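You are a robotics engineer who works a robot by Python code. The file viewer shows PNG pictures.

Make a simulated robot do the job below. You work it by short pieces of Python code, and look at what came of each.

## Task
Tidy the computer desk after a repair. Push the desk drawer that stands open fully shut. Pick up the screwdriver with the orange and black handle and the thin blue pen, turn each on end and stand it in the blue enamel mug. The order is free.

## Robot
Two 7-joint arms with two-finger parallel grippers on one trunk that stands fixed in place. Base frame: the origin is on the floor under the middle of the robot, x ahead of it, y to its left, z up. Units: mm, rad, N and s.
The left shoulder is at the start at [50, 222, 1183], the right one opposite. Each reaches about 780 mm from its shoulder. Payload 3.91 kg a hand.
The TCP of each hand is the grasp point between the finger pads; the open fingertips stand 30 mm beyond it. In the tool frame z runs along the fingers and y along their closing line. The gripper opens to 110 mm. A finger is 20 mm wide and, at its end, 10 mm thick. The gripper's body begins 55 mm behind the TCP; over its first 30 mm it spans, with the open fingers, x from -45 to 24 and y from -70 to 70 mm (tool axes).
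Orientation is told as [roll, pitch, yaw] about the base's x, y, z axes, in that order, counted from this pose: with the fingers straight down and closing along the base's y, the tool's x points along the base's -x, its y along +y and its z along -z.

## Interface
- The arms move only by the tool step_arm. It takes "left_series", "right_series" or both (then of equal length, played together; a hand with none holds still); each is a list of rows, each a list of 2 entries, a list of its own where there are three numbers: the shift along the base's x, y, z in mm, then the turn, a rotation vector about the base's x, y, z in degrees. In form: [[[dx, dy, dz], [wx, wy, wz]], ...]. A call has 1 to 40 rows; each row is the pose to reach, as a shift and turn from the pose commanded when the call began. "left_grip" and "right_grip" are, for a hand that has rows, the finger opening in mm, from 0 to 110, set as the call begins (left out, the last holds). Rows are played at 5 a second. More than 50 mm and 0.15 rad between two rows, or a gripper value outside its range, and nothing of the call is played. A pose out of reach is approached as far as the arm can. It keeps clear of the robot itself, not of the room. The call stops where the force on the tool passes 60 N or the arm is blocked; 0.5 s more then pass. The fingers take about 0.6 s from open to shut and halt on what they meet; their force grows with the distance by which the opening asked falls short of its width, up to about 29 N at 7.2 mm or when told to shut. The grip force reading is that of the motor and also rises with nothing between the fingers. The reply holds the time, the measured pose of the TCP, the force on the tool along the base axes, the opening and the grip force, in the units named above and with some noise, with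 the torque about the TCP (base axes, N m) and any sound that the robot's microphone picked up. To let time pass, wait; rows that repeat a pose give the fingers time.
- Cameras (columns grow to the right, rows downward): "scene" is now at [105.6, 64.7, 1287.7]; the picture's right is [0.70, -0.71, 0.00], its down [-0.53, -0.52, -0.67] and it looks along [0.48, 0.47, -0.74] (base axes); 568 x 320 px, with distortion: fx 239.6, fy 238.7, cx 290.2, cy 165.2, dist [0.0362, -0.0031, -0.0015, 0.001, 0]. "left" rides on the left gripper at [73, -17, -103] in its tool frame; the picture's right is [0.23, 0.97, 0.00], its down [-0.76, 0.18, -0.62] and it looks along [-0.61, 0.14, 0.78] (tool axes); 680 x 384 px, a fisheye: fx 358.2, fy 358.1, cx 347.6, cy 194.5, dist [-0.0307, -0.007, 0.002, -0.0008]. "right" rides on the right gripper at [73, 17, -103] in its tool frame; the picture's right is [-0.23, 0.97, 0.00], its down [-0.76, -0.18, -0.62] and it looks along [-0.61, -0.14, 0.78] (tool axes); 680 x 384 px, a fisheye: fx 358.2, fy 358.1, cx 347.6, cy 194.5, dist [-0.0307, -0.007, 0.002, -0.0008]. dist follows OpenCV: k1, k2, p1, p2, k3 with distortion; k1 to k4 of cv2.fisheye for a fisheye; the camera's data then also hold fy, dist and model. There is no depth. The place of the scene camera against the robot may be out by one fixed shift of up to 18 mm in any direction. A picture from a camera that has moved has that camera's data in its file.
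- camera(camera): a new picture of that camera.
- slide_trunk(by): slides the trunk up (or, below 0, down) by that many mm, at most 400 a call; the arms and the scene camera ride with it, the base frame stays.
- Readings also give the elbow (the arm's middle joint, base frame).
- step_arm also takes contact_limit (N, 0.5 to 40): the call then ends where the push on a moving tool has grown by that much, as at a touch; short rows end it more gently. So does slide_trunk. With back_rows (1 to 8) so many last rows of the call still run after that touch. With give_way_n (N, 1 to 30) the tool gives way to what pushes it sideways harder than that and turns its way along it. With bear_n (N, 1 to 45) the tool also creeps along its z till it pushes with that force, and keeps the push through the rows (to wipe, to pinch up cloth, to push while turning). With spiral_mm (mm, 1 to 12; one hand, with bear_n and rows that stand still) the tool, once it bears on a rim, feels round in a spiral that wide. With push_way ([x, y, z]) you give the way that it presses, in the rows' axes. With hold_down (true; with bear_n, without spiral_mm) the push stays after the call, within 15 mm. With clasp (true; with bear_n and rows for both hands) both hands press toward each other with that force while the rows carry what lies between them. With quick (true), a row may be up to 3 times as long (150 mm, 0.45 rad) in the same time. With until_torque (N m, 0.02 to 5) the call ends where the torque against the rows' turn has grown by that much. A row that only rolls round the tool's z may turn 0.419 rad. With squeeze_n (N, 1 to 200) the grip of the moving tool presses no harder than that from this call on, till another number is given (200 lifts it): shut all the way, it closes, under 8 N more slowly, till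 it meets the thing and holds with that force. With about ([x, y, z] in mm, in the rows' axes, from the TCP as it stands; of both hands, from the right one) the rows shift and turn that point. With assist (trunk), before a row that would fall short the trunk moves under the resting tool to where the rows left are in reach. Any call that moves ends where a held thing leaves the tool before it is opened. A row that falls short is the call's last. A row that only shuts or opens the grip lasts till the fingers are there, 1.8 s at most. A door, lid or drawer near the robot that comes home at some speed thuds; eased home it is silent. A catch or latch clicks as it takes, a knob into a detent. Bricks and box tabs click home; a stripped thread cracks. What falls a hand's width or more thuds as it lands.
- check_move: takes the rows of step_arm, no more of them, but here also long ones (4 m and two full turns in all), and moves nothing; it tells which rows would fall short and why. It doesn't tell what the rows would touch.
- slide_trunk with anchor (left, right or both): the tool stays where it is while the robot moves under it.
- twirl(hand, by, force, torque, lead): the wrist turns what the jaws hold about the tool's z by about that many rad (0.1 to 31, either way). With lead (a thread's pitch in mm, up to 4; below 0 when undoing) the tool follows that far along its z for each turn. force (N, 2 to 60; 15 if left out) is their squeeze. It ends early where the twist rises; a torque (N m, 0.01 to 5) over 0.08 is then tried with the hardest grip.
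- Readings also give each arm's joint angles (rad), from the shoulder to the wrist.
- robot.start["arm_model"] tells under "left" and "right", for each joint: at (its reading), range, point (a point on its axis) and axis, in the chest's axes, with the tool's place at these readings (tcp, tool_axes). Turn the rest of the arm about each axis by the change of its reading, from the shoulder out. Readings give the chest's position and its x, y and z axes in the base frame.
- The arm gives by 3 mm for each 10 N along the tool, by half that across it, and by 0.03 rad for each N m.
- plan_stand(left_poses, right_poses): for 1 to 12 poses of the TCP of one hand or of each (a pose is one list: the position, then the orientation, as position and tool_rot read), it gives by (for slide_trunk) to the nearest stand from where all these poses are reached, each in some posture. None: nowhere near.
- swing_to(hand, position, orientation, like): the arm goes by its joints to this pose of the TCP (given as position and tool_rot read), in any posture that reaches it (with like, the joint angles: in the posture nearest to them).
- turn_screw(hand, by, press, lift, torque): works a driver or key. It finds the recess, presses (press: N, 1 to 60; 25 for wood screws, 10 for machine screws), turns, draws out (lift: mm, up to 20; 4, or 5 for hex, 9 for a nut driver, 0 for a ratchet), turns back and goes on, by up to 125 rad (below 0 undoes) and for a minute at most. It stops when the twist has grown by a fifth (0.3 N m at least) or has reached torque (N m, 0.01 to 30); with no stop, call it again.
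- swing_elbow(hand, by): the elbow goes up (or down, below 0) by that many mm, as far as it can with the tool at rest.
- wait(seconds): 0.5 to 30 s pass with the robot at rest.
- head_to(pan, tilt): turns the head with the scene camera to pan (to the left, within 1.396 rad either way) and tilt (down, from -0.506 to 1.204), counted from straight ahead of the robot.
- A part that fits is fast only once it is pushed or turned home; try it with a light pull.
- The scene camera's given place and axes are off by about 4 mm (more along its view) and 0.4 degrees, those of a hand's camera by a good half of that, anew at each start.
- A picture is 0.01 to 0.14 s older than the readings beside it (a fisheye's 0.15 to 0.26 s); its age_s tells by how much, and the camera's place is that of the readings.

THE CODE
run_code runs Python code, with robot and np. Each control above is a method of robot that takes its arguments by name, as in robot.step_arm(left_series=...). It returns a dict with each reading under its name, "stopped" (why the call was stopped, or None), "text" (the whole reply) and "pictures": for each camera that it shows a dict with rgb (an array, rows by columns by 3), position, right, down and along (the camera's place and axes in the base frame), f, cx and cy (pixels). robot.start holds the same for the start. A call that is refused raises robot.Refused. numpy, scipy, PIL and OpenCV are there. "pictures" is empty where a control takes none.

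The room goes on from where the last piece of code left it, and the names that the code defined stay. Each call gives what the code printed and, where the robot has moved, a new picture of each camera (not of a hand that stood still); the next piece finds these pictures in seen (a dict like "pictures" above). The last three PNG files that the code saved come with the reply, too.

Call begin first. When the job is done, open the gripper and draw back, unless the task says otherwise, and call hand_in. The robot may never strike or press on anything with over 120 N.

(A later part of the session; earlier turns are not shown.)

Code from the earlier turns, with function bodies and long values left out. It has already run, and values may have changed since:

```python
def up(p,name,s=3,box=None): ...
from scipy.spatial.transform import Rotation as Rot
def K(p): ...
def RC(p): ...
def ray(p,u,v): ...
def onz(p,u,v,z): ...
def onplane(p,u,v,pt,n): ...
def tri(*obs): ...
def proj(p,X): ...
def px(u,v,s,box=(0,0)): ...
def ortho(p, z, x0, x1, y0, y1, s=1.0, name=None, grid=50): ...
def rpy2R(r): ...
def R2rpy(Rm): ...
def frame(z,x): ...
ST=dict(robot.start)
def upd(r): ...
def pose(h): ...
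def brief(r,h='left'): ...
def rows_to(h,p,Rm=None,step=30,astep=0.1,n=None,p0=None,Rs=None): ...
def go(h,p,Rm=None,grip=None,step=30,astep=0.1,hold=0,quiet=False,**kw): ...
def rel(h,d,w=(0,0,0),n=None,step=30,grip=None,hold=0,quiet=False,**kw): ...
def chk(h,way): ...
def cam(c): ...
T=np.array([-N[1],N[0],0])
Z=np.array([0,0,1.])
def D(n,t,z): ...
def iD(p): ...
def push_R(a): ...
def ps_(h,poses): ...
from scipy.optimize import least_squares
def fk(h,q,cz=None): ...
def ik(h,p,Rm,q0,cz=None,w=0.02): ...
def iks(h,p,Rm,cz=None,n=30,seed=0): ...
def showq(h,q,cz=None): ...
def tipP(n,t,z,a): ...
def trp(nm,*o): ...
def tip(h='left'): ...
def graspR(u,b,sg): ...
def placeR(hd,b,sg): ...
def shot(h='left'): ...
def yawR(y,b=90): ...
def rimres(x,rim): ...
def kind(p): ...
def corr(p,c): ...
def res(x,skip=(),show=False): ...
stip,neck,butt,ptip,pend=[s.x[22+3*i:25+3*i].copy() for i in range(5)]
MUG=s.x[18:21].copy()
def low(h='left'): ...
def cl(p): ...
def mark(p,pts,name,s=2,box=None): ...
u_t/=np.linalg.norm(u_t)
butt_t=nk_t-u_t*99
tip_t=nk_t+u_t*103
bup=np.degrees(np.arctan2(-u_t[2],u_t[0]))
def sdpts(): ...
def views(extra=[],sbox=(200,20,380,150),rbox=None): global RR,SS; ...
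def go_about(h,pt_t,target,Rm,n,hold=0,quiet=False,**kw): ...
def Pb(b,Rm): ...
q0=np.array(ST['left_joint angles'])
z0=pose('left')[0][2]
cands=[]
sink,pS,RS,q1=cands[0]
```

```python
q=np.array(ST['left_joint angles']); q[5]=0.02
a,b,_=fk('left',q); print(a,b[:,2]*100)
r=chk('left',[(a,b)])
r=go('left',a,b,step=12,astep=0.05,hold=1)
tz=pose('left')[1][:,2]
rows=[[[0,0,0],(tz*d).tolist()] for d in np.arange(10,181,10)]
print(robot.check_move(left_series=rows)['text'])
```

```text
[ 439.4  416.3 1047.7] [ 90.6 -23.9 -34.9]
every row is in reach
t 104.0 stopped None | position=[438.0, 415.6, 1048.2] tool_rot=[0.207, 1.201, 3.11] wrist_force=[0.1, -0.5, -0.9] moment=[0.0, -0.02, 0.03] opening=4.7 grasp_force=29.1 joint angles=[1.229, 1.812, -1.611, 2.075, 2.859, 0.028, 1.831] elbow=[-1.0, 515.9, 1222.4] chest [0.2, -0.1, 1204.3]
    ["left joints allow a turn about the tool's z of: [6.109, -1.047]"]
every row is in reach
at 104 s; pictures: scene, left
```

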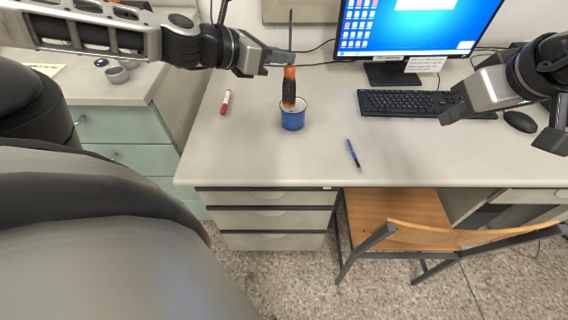

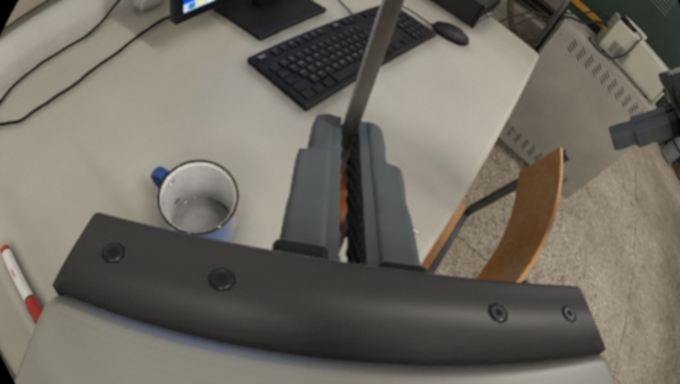

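```python
for k in range(2):
    tz=pose('left')[1][:,2]
    rows=[[[0,0,0],(tz*d).tolist()] for d in np.arange(7.5,181,7.5)]
    c=robot.check_move(left_series=rows); print(c['text'])
    if not c['text'].startswith('every'): break
    r=upd(robot.step_arm(left_series=rows)); brief(r)
    if r['stopped'] or r['left_opening']<3: break
```

```text
every row is in reach
t 109.2 stopped None | position=[438.2, 416.0, 1047.1] tool_rot=[-0.187, -1.198, -0.042] wrist_force=[-0.7, -0.1, -0.7] moment=[-0.02, 0.05, 0.0] opening=5.1 grasp_force=28.8 joint angles=[0.522, 1.85, -1.04, 2.075, 1.855, 0.192, -0.202] elbow=[23.7, 512.2, 1267.4] chest [-0.3, 0.5, 1206.0]
    ["left joints allow a turn about the tool's z of: [3.142, -4.189]"]
every row is in reach
t 114.5 stopped None | position=[437.8, 417.2, 1048.1] tool_rot=[0.203, 1.196, 3.119] wrist_force=[0.5, 0.9, -0.3] moment=[-0.02, 0.04, -0.03] opening=5.1 grasp_force=28.7 joint angles=[-0.325, 2.248, -0.599, 2.079, 1.855, 0.719, -2.998] elbow=[121.1, 459.6, 1366.8] chest [-1.1, 0.6, 1202.9]
    ["left joints allow a turn about the tool's z of: [0.175, -6.283]"]
at 114 s; pictures: scene
```

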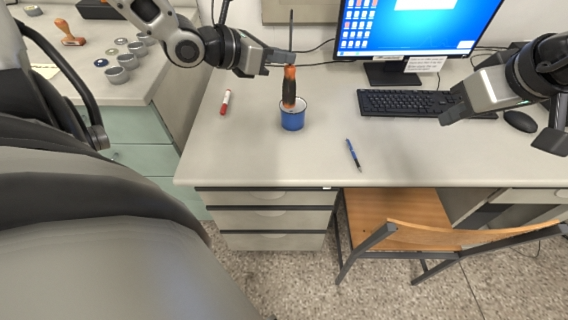

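```python
q0=np.array(ST['left_joint angles']); z0=pose('left')[0][2]
cands=[]
for hd in (0,10,20):
    pS,RS=Pb([480,450,925],placeR(hd,bup,1))
    q1,e,ea=ik('left',pS,RS,np.array([0.5,1.75,-0.9,2.05,-0.1,-0.5,-1.3]))
    path=[fk('left',q0+(q1-q0)*f) for f in np.linspace(0,1,21)]
    sink=min(z0,pS[2])-min(a[2] for a,_,_ in path); lowb=min(min((a+R_@butt_t)[2],(a+R_@tip_t)[2]) for a,R_,_ in path)
    tilt=max(np.degrees(np.arccos((R_@u_t)[2])) for a,R_,_ in path); ymin=min((a+R_@butt_t)[1] for a,R_,_ in path); ymax=max((a+R_@butt_t)[1] for a,R_,_ in path)
    print(hd,round(sink),round(lowb),round(tilt),round(ymin),round(ymax),np.round(q1,2).tolist()); cands.append((sink,pS,RS,q1,lowb))
for sink,pS,RS,q1,lowb in cands[::-1]:
    if lowb<875: continue
    try:
        r=upd(robot.swing_to(hand='left',position=pS.tolist(),orientation=R2rpy(RS).tolist(),like=q1.tolist())); brief(r); break
    except robot.Refused as e: print('refused',e)
```

```text
code36:9: RuntimeWarning: invalid value encountered in arccos
  tilt=max(np.degrees(np.arccos((R_@u_t)[2])) for a,R_,_ in path); ymin=min((a+R_@butt_t)[1] for a,R_,_ in path); ymax=max((a+R_@butt_t)[1] for a,R_,_ in path)
0 55 868 24 376 452 [0.65, 1.78, -1.12, 2.06, -0.5, -0.36, -1.0]
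10 70 856 28 370 450 [0.51, 1.74, -0.96, 2.15, -0.23, -0.63, -1.21]
20 84 844 31 367 450 [0.5, 1.64, -0.89, 2.2, -0.08, -0.91, -1.35]
at 114 s; pictures: none, as the robot has not moved
```

```python
def simsw(q0,q1,pts_t):
    path=[fk('left',q0+(q1-q0)*f) for f in np.linspace(0,1,21)]
    sink=min(path[0][0][2],path[-1][0][2])-min(a[2] for a,_,_ in path)
    P=np.array([a+R_@t_ for a,R_,_ in path for t_ in pts_t]); E=np.array([iD(p[3]) for _,_,p in path])
    print('sink',round(sink),'min',P.min(0),'max',P.max(0),'tmax',round((P@T).max()),'elbow zmin',E[:,2].min().round()); return sink,P.min(0)[2]
q0=np.array(ST['left_joint angles'])
pA,RA=Pb([450,400,930],placeR(-30,bup,1)); qA,e,ea=ik('left',pA,RA,np.array([0.6,1.85,-1.05,2.05,0.1,0.4,-1.6])); showq('left',qA)
pB,RB=Pb([490,450,925],placeR(20,bup,1)); qB,e,ea=ik('left',pB,RB,np.array([0.6,1.65,-1.0,2.1,-0.1,-0.85,-1.35])); showq('left',qB)
s1=simsw(q0,qA,[butt_t,tip_t]); s2=simsw(qA,qB,[butt_t,tip_t])
if s1[1]>880 and s2[1]>880:
  for p_,R_,q_ in((pA,RA,qA),(pB,RB,qB)):
    if simsw(np.array(ST['left_joint angles']),q_,[butt_t,tip_t])[1]<880: break
    try:
        r=upd(robot.swing_to(hand='left',position=p_.tolist(),orientation=R2rpy(R_).tolist(),like=q_.tolist())); brief(r)
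    except robot.Refused as e: print('refused',e); break
```

```text
[ 0.85  1.81 -1.29  1.92  0.33  0.39 -2.04] elbow [  15.3  516.  1241. ] (ntz) [ 373.2  356.7 1241. ] wrist [ 274.1  501.6 1113.9] [ 547.3  164.7 1113.9]
[ 0.61  1.6  -0.98  2.17 -0.05 -0.91 -1.4 ] elbow [  64.2  520.2 1202. ] (ntz) [ 410.9  325.3 1202. ] wrist [ 299.1  380.6 1108.8] [ 480.2   61.  1108.8]
sink 0 min [428.3 400.  919.8] max [ 465.1  427.5 1149. ] tmax -1 elbow zmin 1241.0
sink 25 min [450.  400.  898.3] max [ 501.6  450.  1132. ] tmax -24 elbow zmin 1202.0
sink 0 min [428.3 400.  919.8] max [ 465.1  427.5 1149. ] tmax -1 elbow zmin 1241.0
t 117.3 stopped None | position=[430.2, 410.8, 1057.6] tool_rot=[0.007, 1.264, 2.63] wrist_force=[-0.1, 0.4, -0.4] moment=[0.02, 0.04, -0.01] opening=5.1 grasp_force=28.8 joint angles=[0.82, 1.813, -1.271, 1.922, 0.346, 0.389, -2.049] elbow=[17.9, 513.5, 1240.8] chest [0.3, -0.5, 1201.8]
sink 26 min [449.2 400.5 896.1] max [ 501.2  450.  1131. ] tmax -24 elbow zmin 1201.0
refused it found no way there; nothing moved
at 117 s; pictures: scene, left
```

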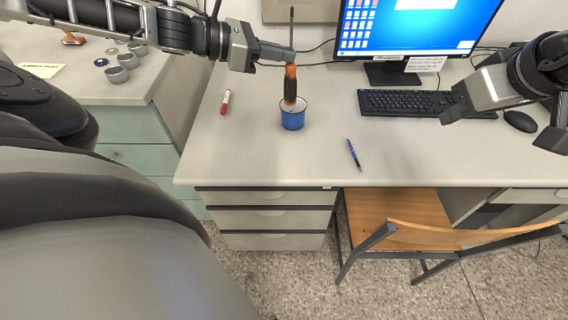

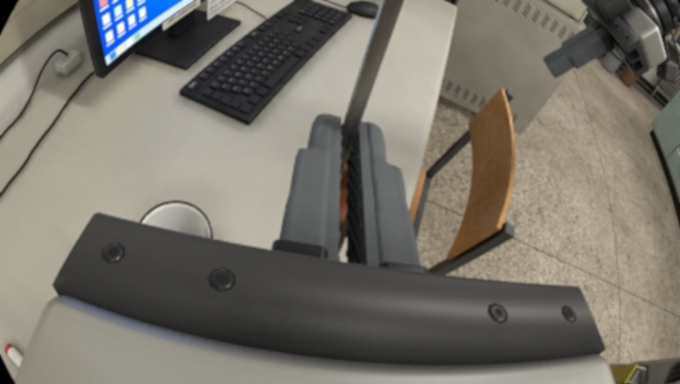

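```python
q0=np.array(ST['left_joint angles']); pc,Rc=pose('left'); a0,R0_,_=fk('left',q0)
rows=[]
for f in np.linspace(0,1,21)[1:]:
    a,R_,_=fk('left',q0+(qB-q0)*f); rows.append([(a-a0).tolist(),np.degrees(Rot.from_matrix(R_@R0_.T).as_rotvec()).tolist()])
c=robot.check_move(left_series=rows); print(c['text'])
if c['text'].startswith('every'):
    r=upd(robot.step_arm(left_series=rows)); brief(r); print(sdpts())
    for hd in (20,30):
        h_=np.array([np.cos(np.radians(hd)),np.sin(np.radians(hd)),0])
        print(hd,end=' '); chk('left',[Pb([556,495,870],placeR(hd,bup,1)),Pb([556,495,770],placeR(hd,bup+8,1)),Pb([556,495,745],placeR(hd,bup+15,1)),Pb(np.array([556,495,745])-8*h_,placeR(hd,bup+27,1))])
```

```text
every row is in reach
t 121.5 stopped None | position=[470.4, 441.6, 1052.5] tool_rot=[-0.006, 1.268, -2.807] wrist_force=[0.5, 0.4, -1.3] moment=[-0.01, 0.04, -0.03] opening=5.1 grasp_force=29.1 joint angles=[1.009, 1.593, -1.374, 2.164, -0.056, -0.895, -1.414] elbow=[62.0, 520.1, 1200.2] chest [0.3, -0.5, 1201.8]
    ["left joints allow a turn about the tool's z of: [1.571, -4.363]"]
[array([ 491.1,  449. , 1024.6]), array([491.2, 449.2, 925.6]), array([ 490.9,  448.7, 1127.6])]
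20 every row is in reach
30 every row is in reach
at 122 s; pictures: scene, left
```

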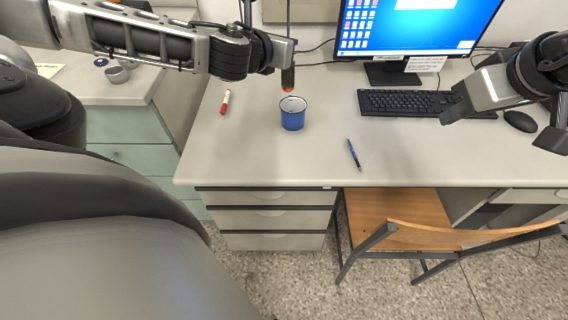

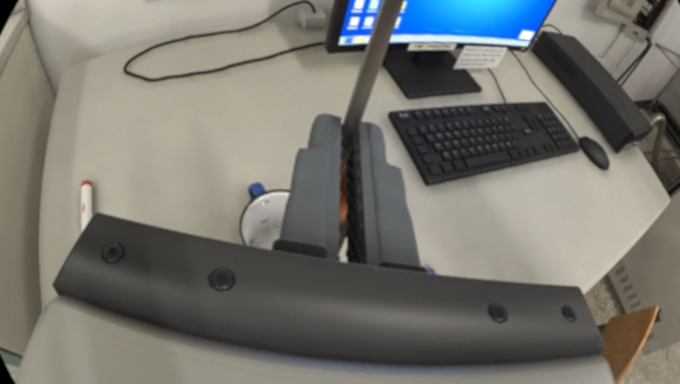

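```python
HD=20; hv=np.array([np.cos(np.radians(HD)),np.sin(np.radians(HD)),0])
r=go_about('left',butt_t,[MUG[0],MUG[1],880],placeR(HD,bup,1),6)
r=go_about('left',butt_t,[MUG[0],MUG[1],832],placeR(HD,bup,1),6,hold=1)
views(sdpts(),rbox=(410,60,600,260)); print(sdpts())
```

```text
t 123.2 stopped None | position=[533.8, 489.1, 1007.4] tool_rot=[-0.005, 1.269, -2.8] wrist_force=[0.3, 0.1, -1.7] moment=[0.0, 0.03, -0.03] opening=5.1 grasp_force=29.1 joint angles=[0.974, 1.408, -1.372, 1.784, -0.133, -0.707, -1.368] elbow=[108.6, 515.9, 1169.0] chest [0.2, -0.5, 1201.8]
    ["left joints allow a turn about the tool's z of: [1.745, -6.283]"]
t 124.8 stopped None | position=[536.2, 485.9, 958.9] tool_rot=[0.002, 1.263, -2.784] wrist_force=[-0.6, 0.0, -0.8] moment=[-0.03, 0.04, -0.01] opening=5.1 grasp_force=29.0 joint angles=[0.883, 1.325, -1.386, 1.688, -0.286, -0.714, -1.222] elbow=[125.2, 507.8, 1146.8] chest [0.4, -0.5, 1201.8]
    ["left joints allow a turn about the tool's z of: [1.92, -6.283]"]
rbox (410, 60, 600, 260)
[array([556.7, 493.7, 931. ]), array([556.5, 493.5, 832. ]), array([ 557. ,  493.8, 1034. ])]
at 125 s; pictures: scene, left, a.png, b.png
```

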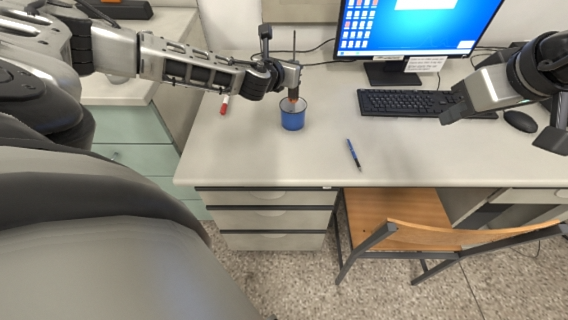

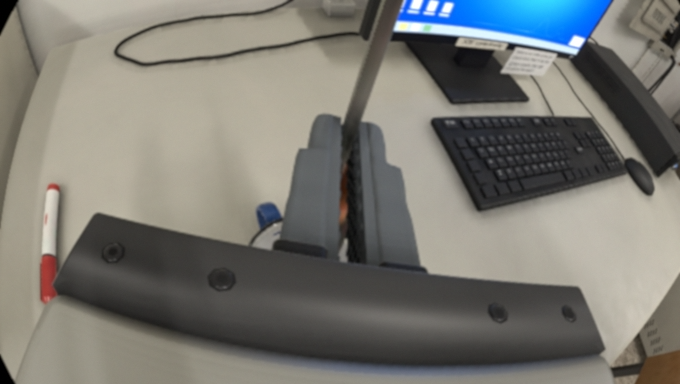

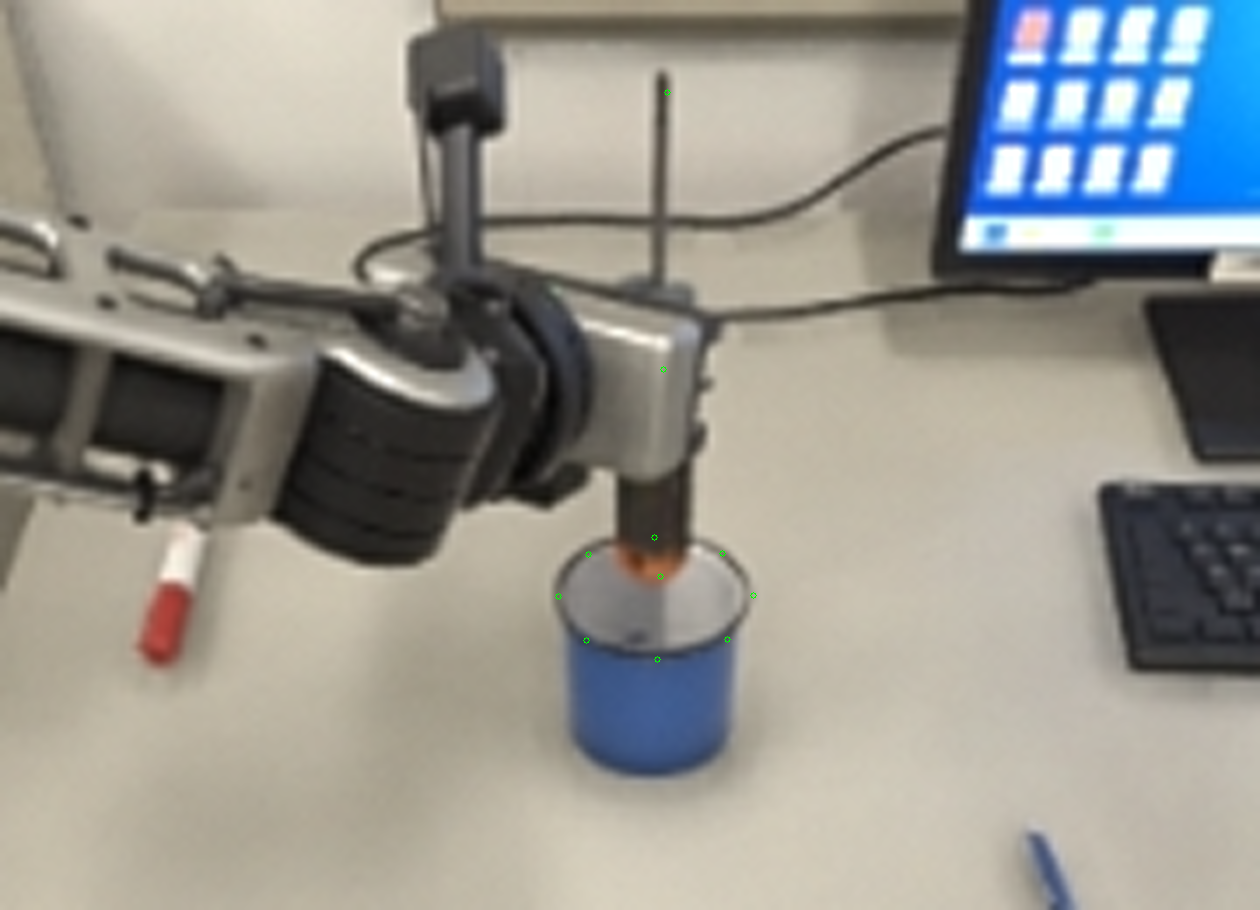

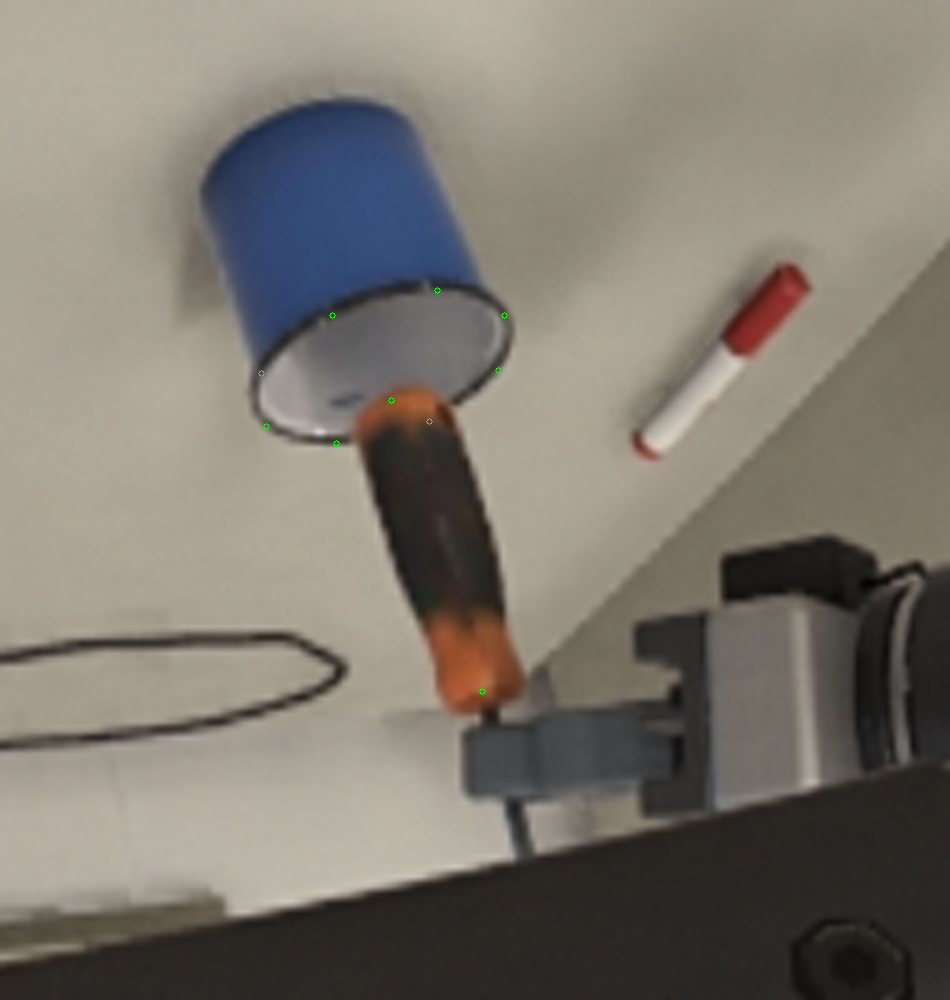

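```python
r=go_about('left',butt_t,[MUG[0],MUG[1],760],placeR(HD,bup+16,1),18,contact_limit=2.5); print(sdpts())
if not r['stopped']:
    r=rel('left',(0,0,-24),n=24,contact_limit=1.5); print(sdpts())
views(sdpts(),rbox=(410,60,600,260))
```

```text
t 129.4 stopped None | position=[569.2, 500.4, 885.4] tool_rot=[-0.004, 0.991, -2.793] wrist_force=[-0.2, -0.6, -1.0] moment=[-0.02, 0.01, -0.01] opening=5.1 grasp_force=29.2 joint angles=[1.021, 1.143, -1.532, 1.349, 0.178, -0.508, -1.573] elbow=[170.6, 484.5, 1133.2] chest [0.3, -0.4, 1204.9]
    ["left joints allow a turn about the tool's z of: [2.094, -6.283]"]
[array([581.8, 505.1, 852.6]), array([556.5, 496. , 757.3]), array([608.1, 514.5, 951.7])]
t 133.0 stopped stopped in row 15 (left hand): the force on the tool changed by as much as was asked; the commanded pose now lies on the row's line, as far along as the tool got | position=[569.9, 501.2, 873.9] tool_rot=[-0.004, 0.991, -2.795] wrist_force=[1.1, 0.0, 0.1] moment=[-0.03, -0.02, 0.01] opening=5.1 grasp_force=29.2 joint angles=[0.986, 1.119, -1.52, 1.311, 0.131, -0.49, -1.532] elbow=[174.4, 482.3, 1123.6] chest [0.3, -0.5, 1204.9]
    ["left joints allow a turn about the tool's z of: [2.269, -6.283]", "stopped in row 15 (left hand): the force on the tool changed by as much as was asked; the commanded pose now lies on the row's line, as far along as the tool got"]
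[array([582.5, 505.9, 841.1]), array([557.2, 496.9, 745.8]), array([608.9, 515.3, 940.2])]
rbox (410, 60, 600, 260)
at 133 s; pictures: scene, left, a.png, b.png
```

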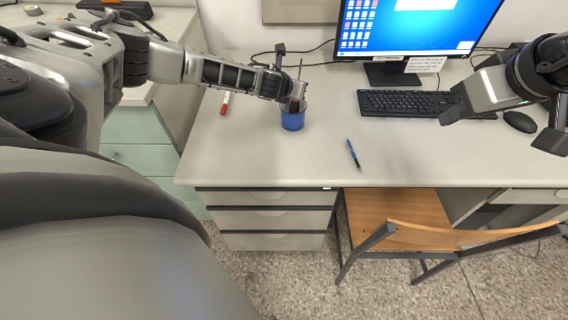

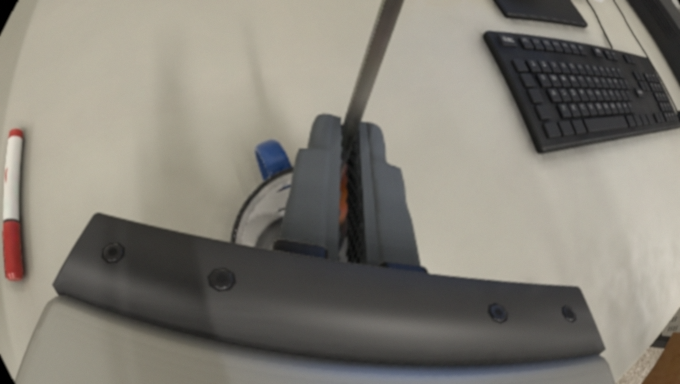

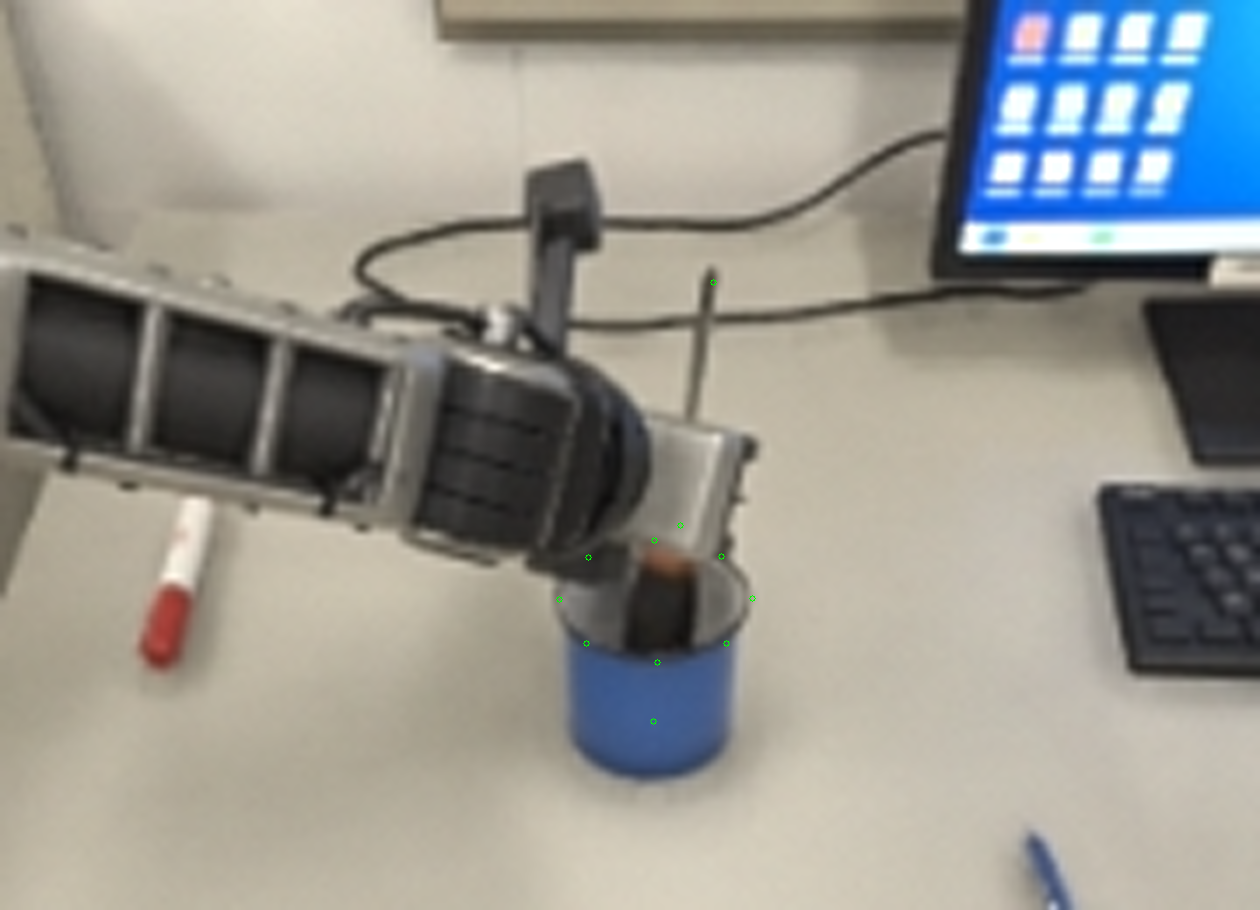

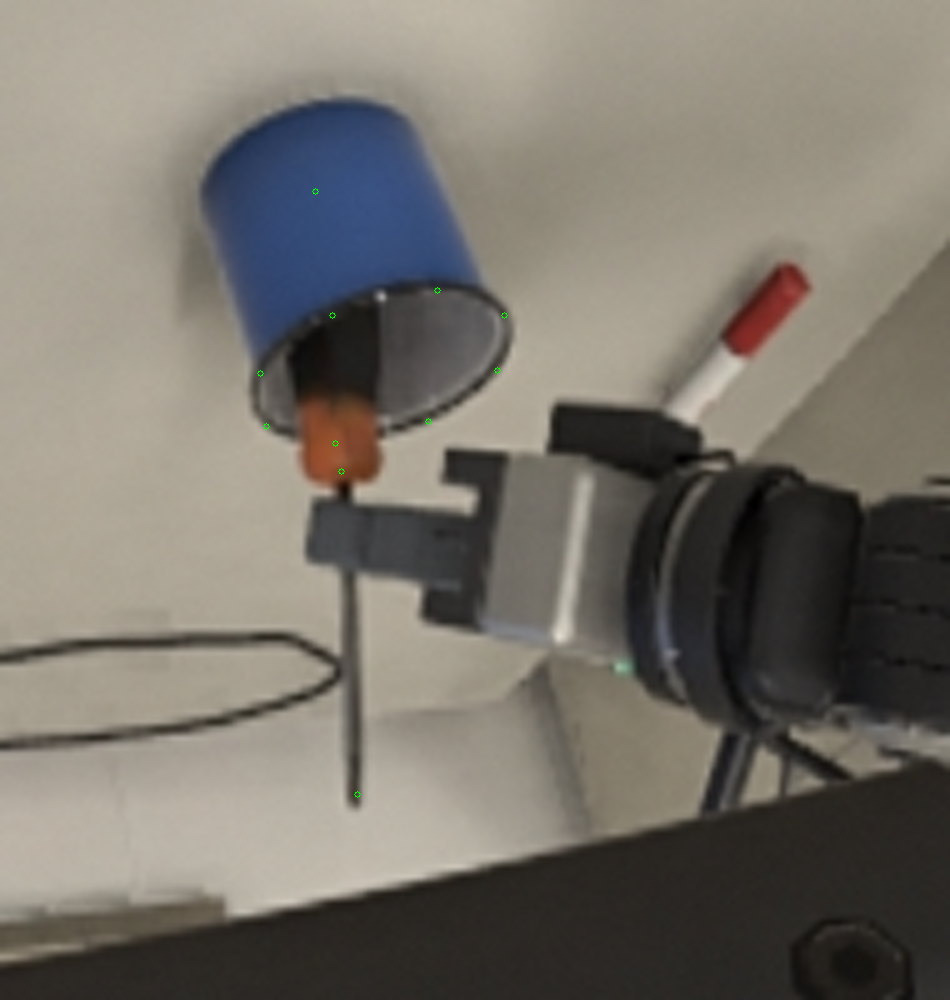

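```python
b=sdpts()[1]
r=go_about('left',butt_t,b+hv*2.5+Z*2.0,placeR(HD,bup+19,1),6,contact_limit=1.5); print(sdpts())
r=rel('left',(0,0,-5),n=8,contact_limit=1.2); print(sdpts())
r=rel('left',(0,0,0),n=1,grip=9,hold=4)
views(sdpts(),rbox=(410,60,600,260))
```

```text
t 135.0 stopped None | position=[578.5, 503.8, 874.3] tool_rot=[0.002, 0.935, -2.795] wrist_force=[0.0, 0.6, -0.9] moment=[0.01, 0.03, 0.03] opening=5.1 grasp_force=28.9 joint angles=[1.072, 1.098, -1.595, 1.255, 0.33, -0.452, -1.686] elbow=[186.0, 475.5, 1131.6] chest [0.4, -0.5, 1204.9]
    ["left joints allow a turn about the tool's z of: [2.094, -6.283]"]
[array([589.4, 507.7, 840.8]), array([559.2, 496.7, 747.2]), array([620.9, 519.1, 938.2])]
t 136.4 stopped stopped in row 5 (left hand): the force on the tool changed by as much as was asked; the commanded pose now lies on the row's line, as far along as the tool got | position=[577.9, 503.1, 872.7] tool_rot=[0.0, 0.935, -2.797] wrist_force=[0.3, 0.4, 1.1] moment=[0.01, -0.03, 0.03] opening=5.1 grasp_force=29.1 joint angles=[1.066, 1.096, -1.592, 1.251, 0.321, -0.452, -1.681] elbow=[183.7, 478.0, 1130.6] chest [0.3, -0.5, 1204.9]
    ["left joints allow a turn about the tool's z of: [2.094, -6.283]", "stopped in row 5 (left hand): the force on the tool changed by as much as was asked; the commanded pose now lies on the row's line, as far along as the tool got"]
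[array([588.8, 507. , 839.2]), array([558.6, 496.2, 745.6]), array([620.3, 518.3, 936.6])]
t 137.7 stopped None | position=[578.1, 503.3, 872.9] tool_rot=[0.009, 0.929, -2.792] wrist_force=[-0.3, 0.0, -0.3] mean force=[0.17, -0.15, 0.15] moment=[0.0, 0.0, 0.0] opening=8.2 grasp_force=0.1 joint angles=[1.077, 1.096, -1.6, 1.25, 0.347, -0.449, -1.698] elbow=[183.7, 478.4, 1132.3] chest [0.3, -0.5, 1204.9]
    ["left joints allow a turn about the tool's z of: [2.094, -6.283]"]
rbox (410, 60, 600, 260)
at 138 s; pictures: scene, left, a.png, b.png
```

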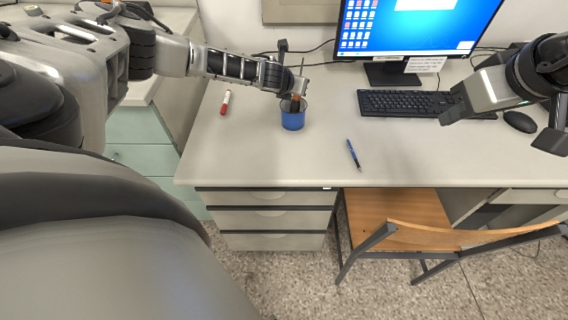

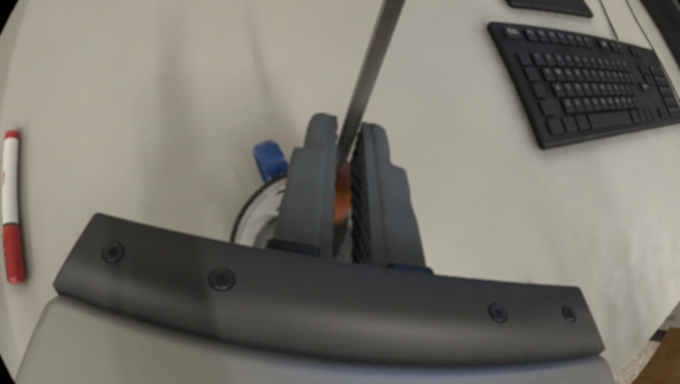

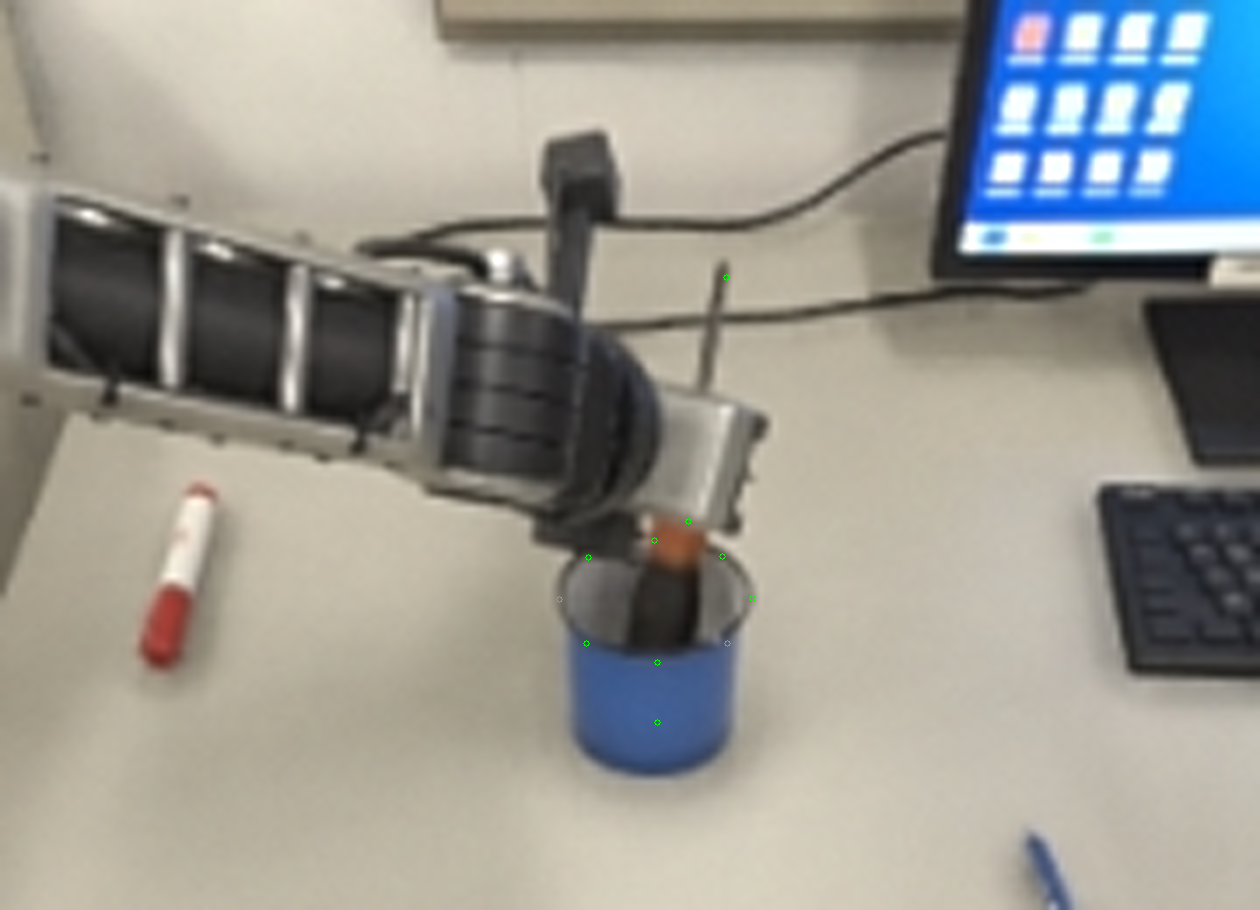

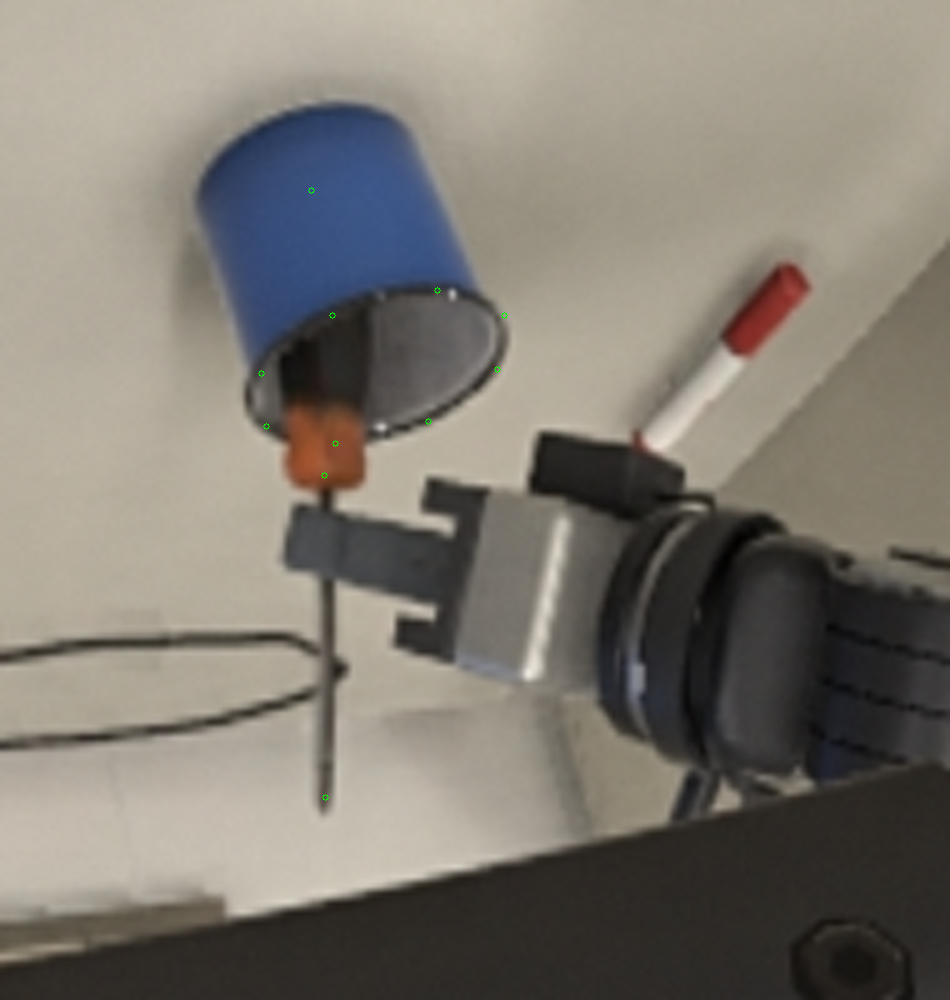

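```python
r=rel('left',(0,0,0),n=1,grip=20,hold=3,quiet=True)
r=rel('left',(0,0,0),n=1,grip=50,hold=2,quiet=True)
tz=pose('left')[1][:,2]
r=rel('left',-tz*80,n=10,hold=1)
r=upd(robot.wait(seconds=1.5))
W7=shot(); views([],rbox=(410,60,600,260)); up(W7,'c.png',2)
```

```text
t 142.8 stopped None | position=[519.3, 482.5, 921.6] tool_rot=[0.009, 0.929, -2.79] wrist_force=[-0.6, 0.3, -0.1] moment=[0.04, -0.01, 0.0] opening=50.3 grasp_force=0.1 joint angles=[1.087, 1.339, -1.567, 1.67, 0.312, -0.63, -1.663] elbow=[130.4, 504.9, 1166.7] chest [0.3, -0.5, 1204.9]
    ["left joints allow a turn about the tool's z of: [1.745, -6.283]"]
rbox (410, 60, 600, 260)
at 145 s; pictures: scene, left, a.png, b.png, c.png
```

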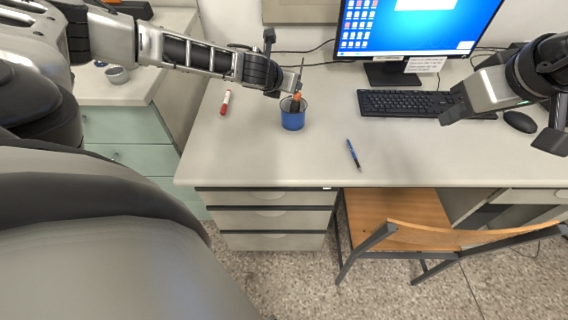

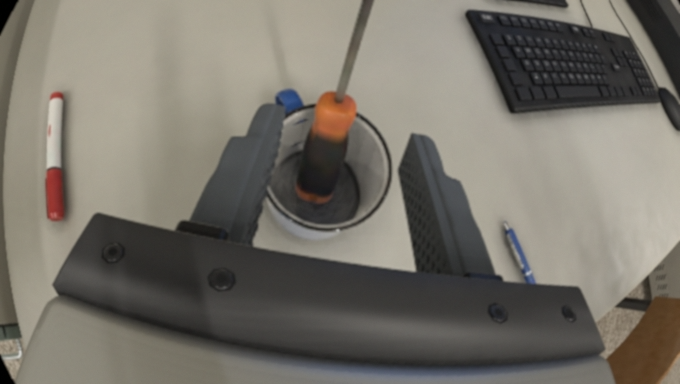

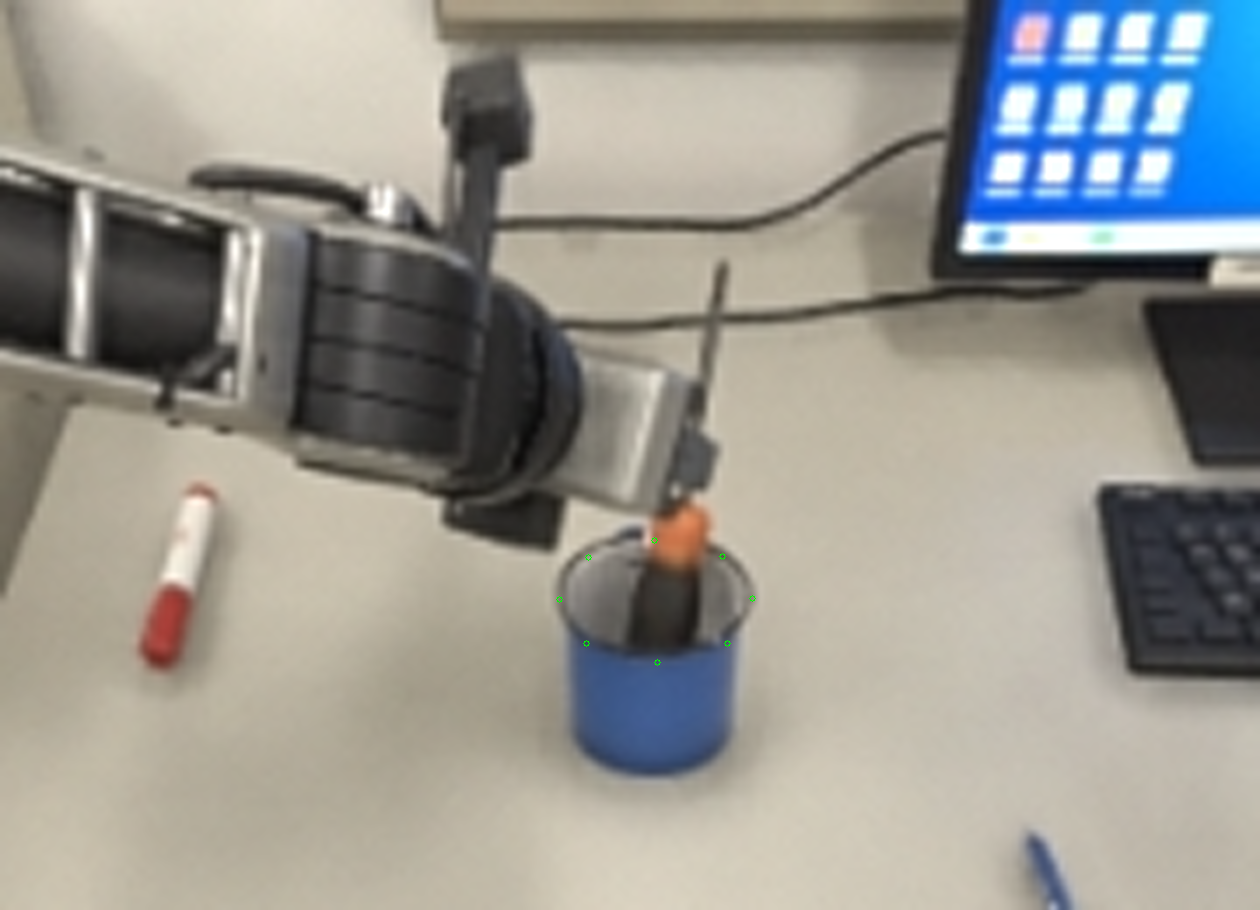

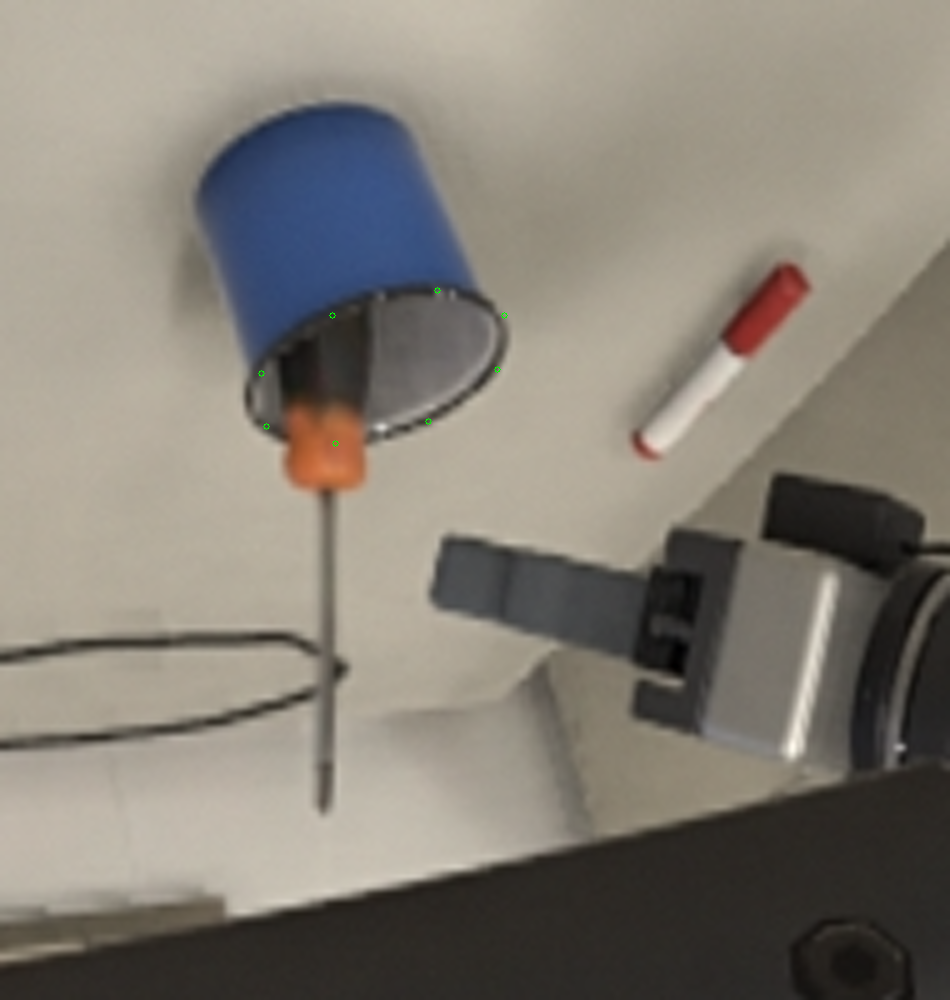

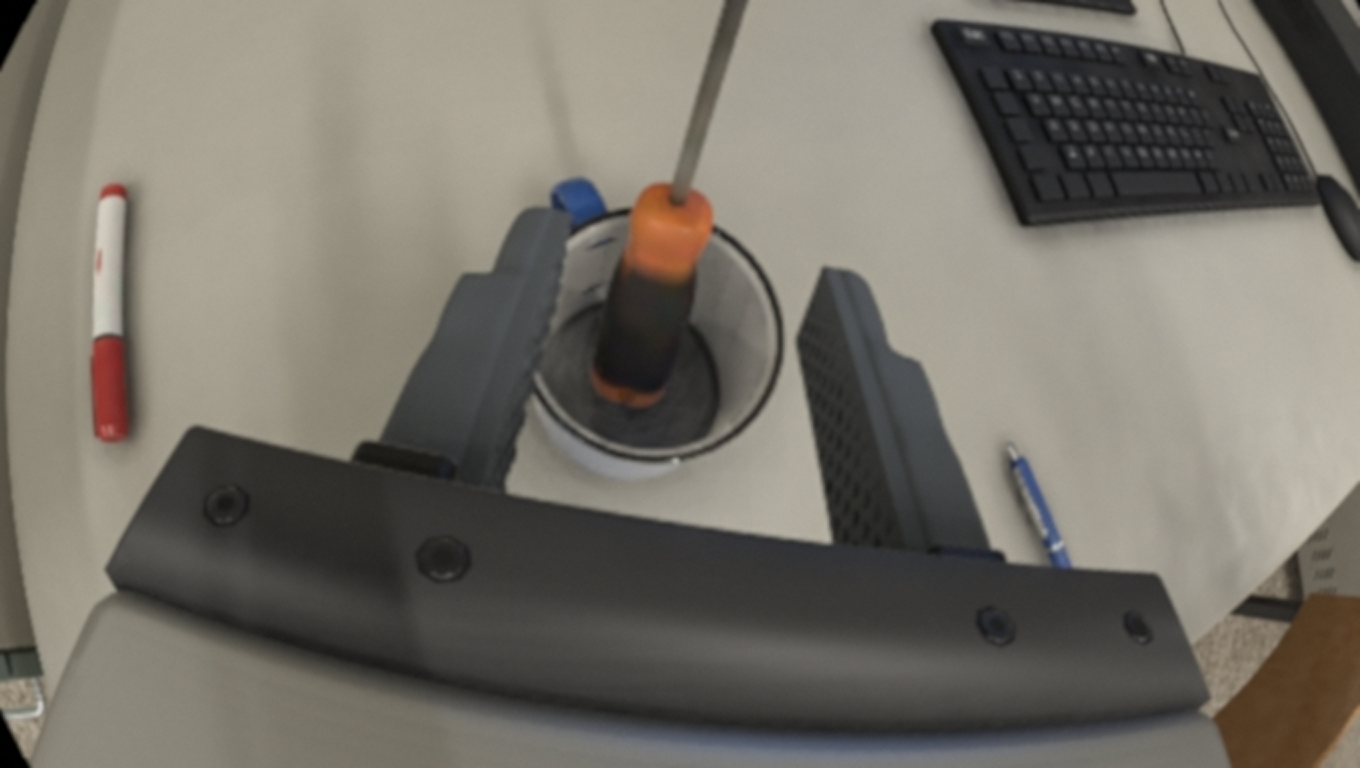

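```python
pts=[(628,210),(590,222),(568,238),(714,227),(752,262),(777,310),(780,355),(762,405),(722,442),(665,459),(610,450),(565,418),(535,375)]
s1=least_squares(lambda x:rimres([x[0],x[1],820.5,x[2]],[(cl(W7),pts)]),[556,495,43]); print('rim',s1.x,s1.fun)
fl=[(690,323),(712,360),(719,395),(712,425),(600,300),(570,317),(550,338)]
s2=least_squares(lambda x:rimres([x[0],x[1],744,x[2]],[(cl(W7),fl)]),[556,495,36]); print('floor',s2.x,s2.fun)
print('butt',onz(cl(W7),*px(629,375,2),752), 'neck',onz(cl(W7),*px(678,200,2),841))
MUG[:2]=s1.x[:2]
Rr0,pr0=pose('right')[1],pose('right')[0]
r=chk('right',[(np.array([400,-130,1130.]),placeR(25,80,-1))])
if r['text'].startswith('every'): go('right',np.array([400,-130,1130.]),placeR(25,80,-1))
r=rel('left',(-70,-40,70),n=6)
v=pend-ptip; v[2]=0; v/=np.linalg.norm(v); print(v*100)
Rpen=graspR(-v,20,1); gp=ptip+v*33; gp[2]=0
q0=np.array(ST['left_joint angles'])
qP,e,ea=ik('left',gp+Z*900-30*Rpen[:,2],Rpen,np.array([0.9,1.0,-0.9,1.6,0.8,-1.4,1.0])); print(e,ea); showq('left',qP)
qQ,e,ea=ik('left',gp+Z*745-30*Rpen[:,2],Rpen,qP); print(e,ea); showq('left',qQ)
for f in np.linspace(0,1,9):
    a,b,pp=fk('left',q0+(qP-q0)*f); print(round(f,2),a,'tip',a+30*b[:,2],'cam',a+b@np.array([73,-17,-103]),'elbow',pp[3])
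```

```text
rim [555.9 494.1  42.8] [ 0.6  0.4 -0.2  0.3 -0.7 -0.3 -0.2  0.2  0.3  0.5  0.4 -0.6 -0.6]
floor [555.3 494.6  39.5] [ 0.2 -0.8  0.1  0.3  0.5 -0.3 -0.1]
butt [556.8 496.2 752. ] neck [589.6 507.8 841. ]
every row is in reach
t 147.5 stopped None | position=[399.7, -127.3, 1128.6] tool_rot=[0.0, -0.18, 0.439] wrist_force=[0.6, -1.4, -0.1] moment=[0.0, -0.01, 0.01] opening=0.0 grasp_force=22.0 joint angles=[1.92, 0.75, -1.58, 2.009, -1.374, 1.546, -2.313] elbow=[266.5, -410.0, 1282.7] chest [0.4, -0.5, 1204.5]
    ["right joints allow a turn about the tool's z of: [5.411, -0.698]"]
t 149.2 stopped None | position=[448.4, 442.1, 991.4] tool_rot=[0.009, 0.929, -2.792] wrist_force=[0.4, 0.5, -0.5] moment=[-0.03, 0.0, 0.03] opening=50.3 grasp_force=0.1 joint angles=[1.134, 1.59, -1.504, 2.122, 0.389, -0.853, -1.702] elbow=[63.5, 518.5, 1197.4] chest [0.4, -0.5, 1204.5]
    ["left joints allow a turn about the tool's z of: [1.222, -4.712]"]
[63.5 77.3  0. ]
0.010281246760437941 9.436421503546641e-05
[ 1.    0.5  -0.98  1.41  0.67 -1.74  1.53] elbow [ 282.1  350.8 1068.2] (ntz) [ 447.2   51.8 1068.2] wrist [ 510.5  178.5 1106.7] [ 488.9 -231.3 1106.7]
0.017365022360244252 1.132262749343458e-05
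[ 0.83  0.38 -1.08  1.05  0.55 -1.34  1.53] elbow [ 265.9  315.4 1021. ] (ntz) [ 410.8   37.9 1021. ] wrist [510.5 178.5 951.8] [ 488.9 -231.3  951.8]
0.0 [447.8 442.1 992.4] tip [470.4 450.1 974.4] cam [ 405.4  445.4 1112.5] elbow [  63.5  520.1 1199.7]
0.12 [479.1 434.  990. ] tip [501.1 443.3 971.8] cam [ 419.9  457.4 1100.4] elbow [ 100.   515.5 1183. ]
0.25 [506.7 420.  986.3] tip [527.7 430.4 967.5] cam [ 426.6  453.2 1079.6] elbow [ 135.   505.5 1165.6]
0.38 [529.6 400.5 980.5] tip [549.3 411.5 960.8] cam [ 429.5  430.  1053.6] elbow [ 167.9  490.3 1147.8]
0.5 [547.  375.6 972.7] tip [565.1 386.9 951.6] cam [ 432.8  387.7 1027.9] elbow [ 198.   470.3 1130.1]
0.62 [558.3 345.7 962.7] tip [574.3 356.9 939.9] cam [ 440.2  330.1 1007.9] elbow [ 224.8  445.8 1112.9]
0.75 [563.1 310.9 951.3] tip [576.5 321.5 926.6] cam [453.9 264.1 997.3] elbow [ 248.   417.4 1096.5]
0.88 [561.  271.7 939.4] tip [571.2 281.2 912.8] cam [474.1 197.6 995.8] elbow [ 267.2  385.5 1081.5]
1.0 [551.8 228.7 928.2] tip [558.3 236.7 900. ] cam [ 499.   137.7 1000. ] elbow [ 282.1  350.8 1068.2]
at 149 s; pictures: scene, right, left
```

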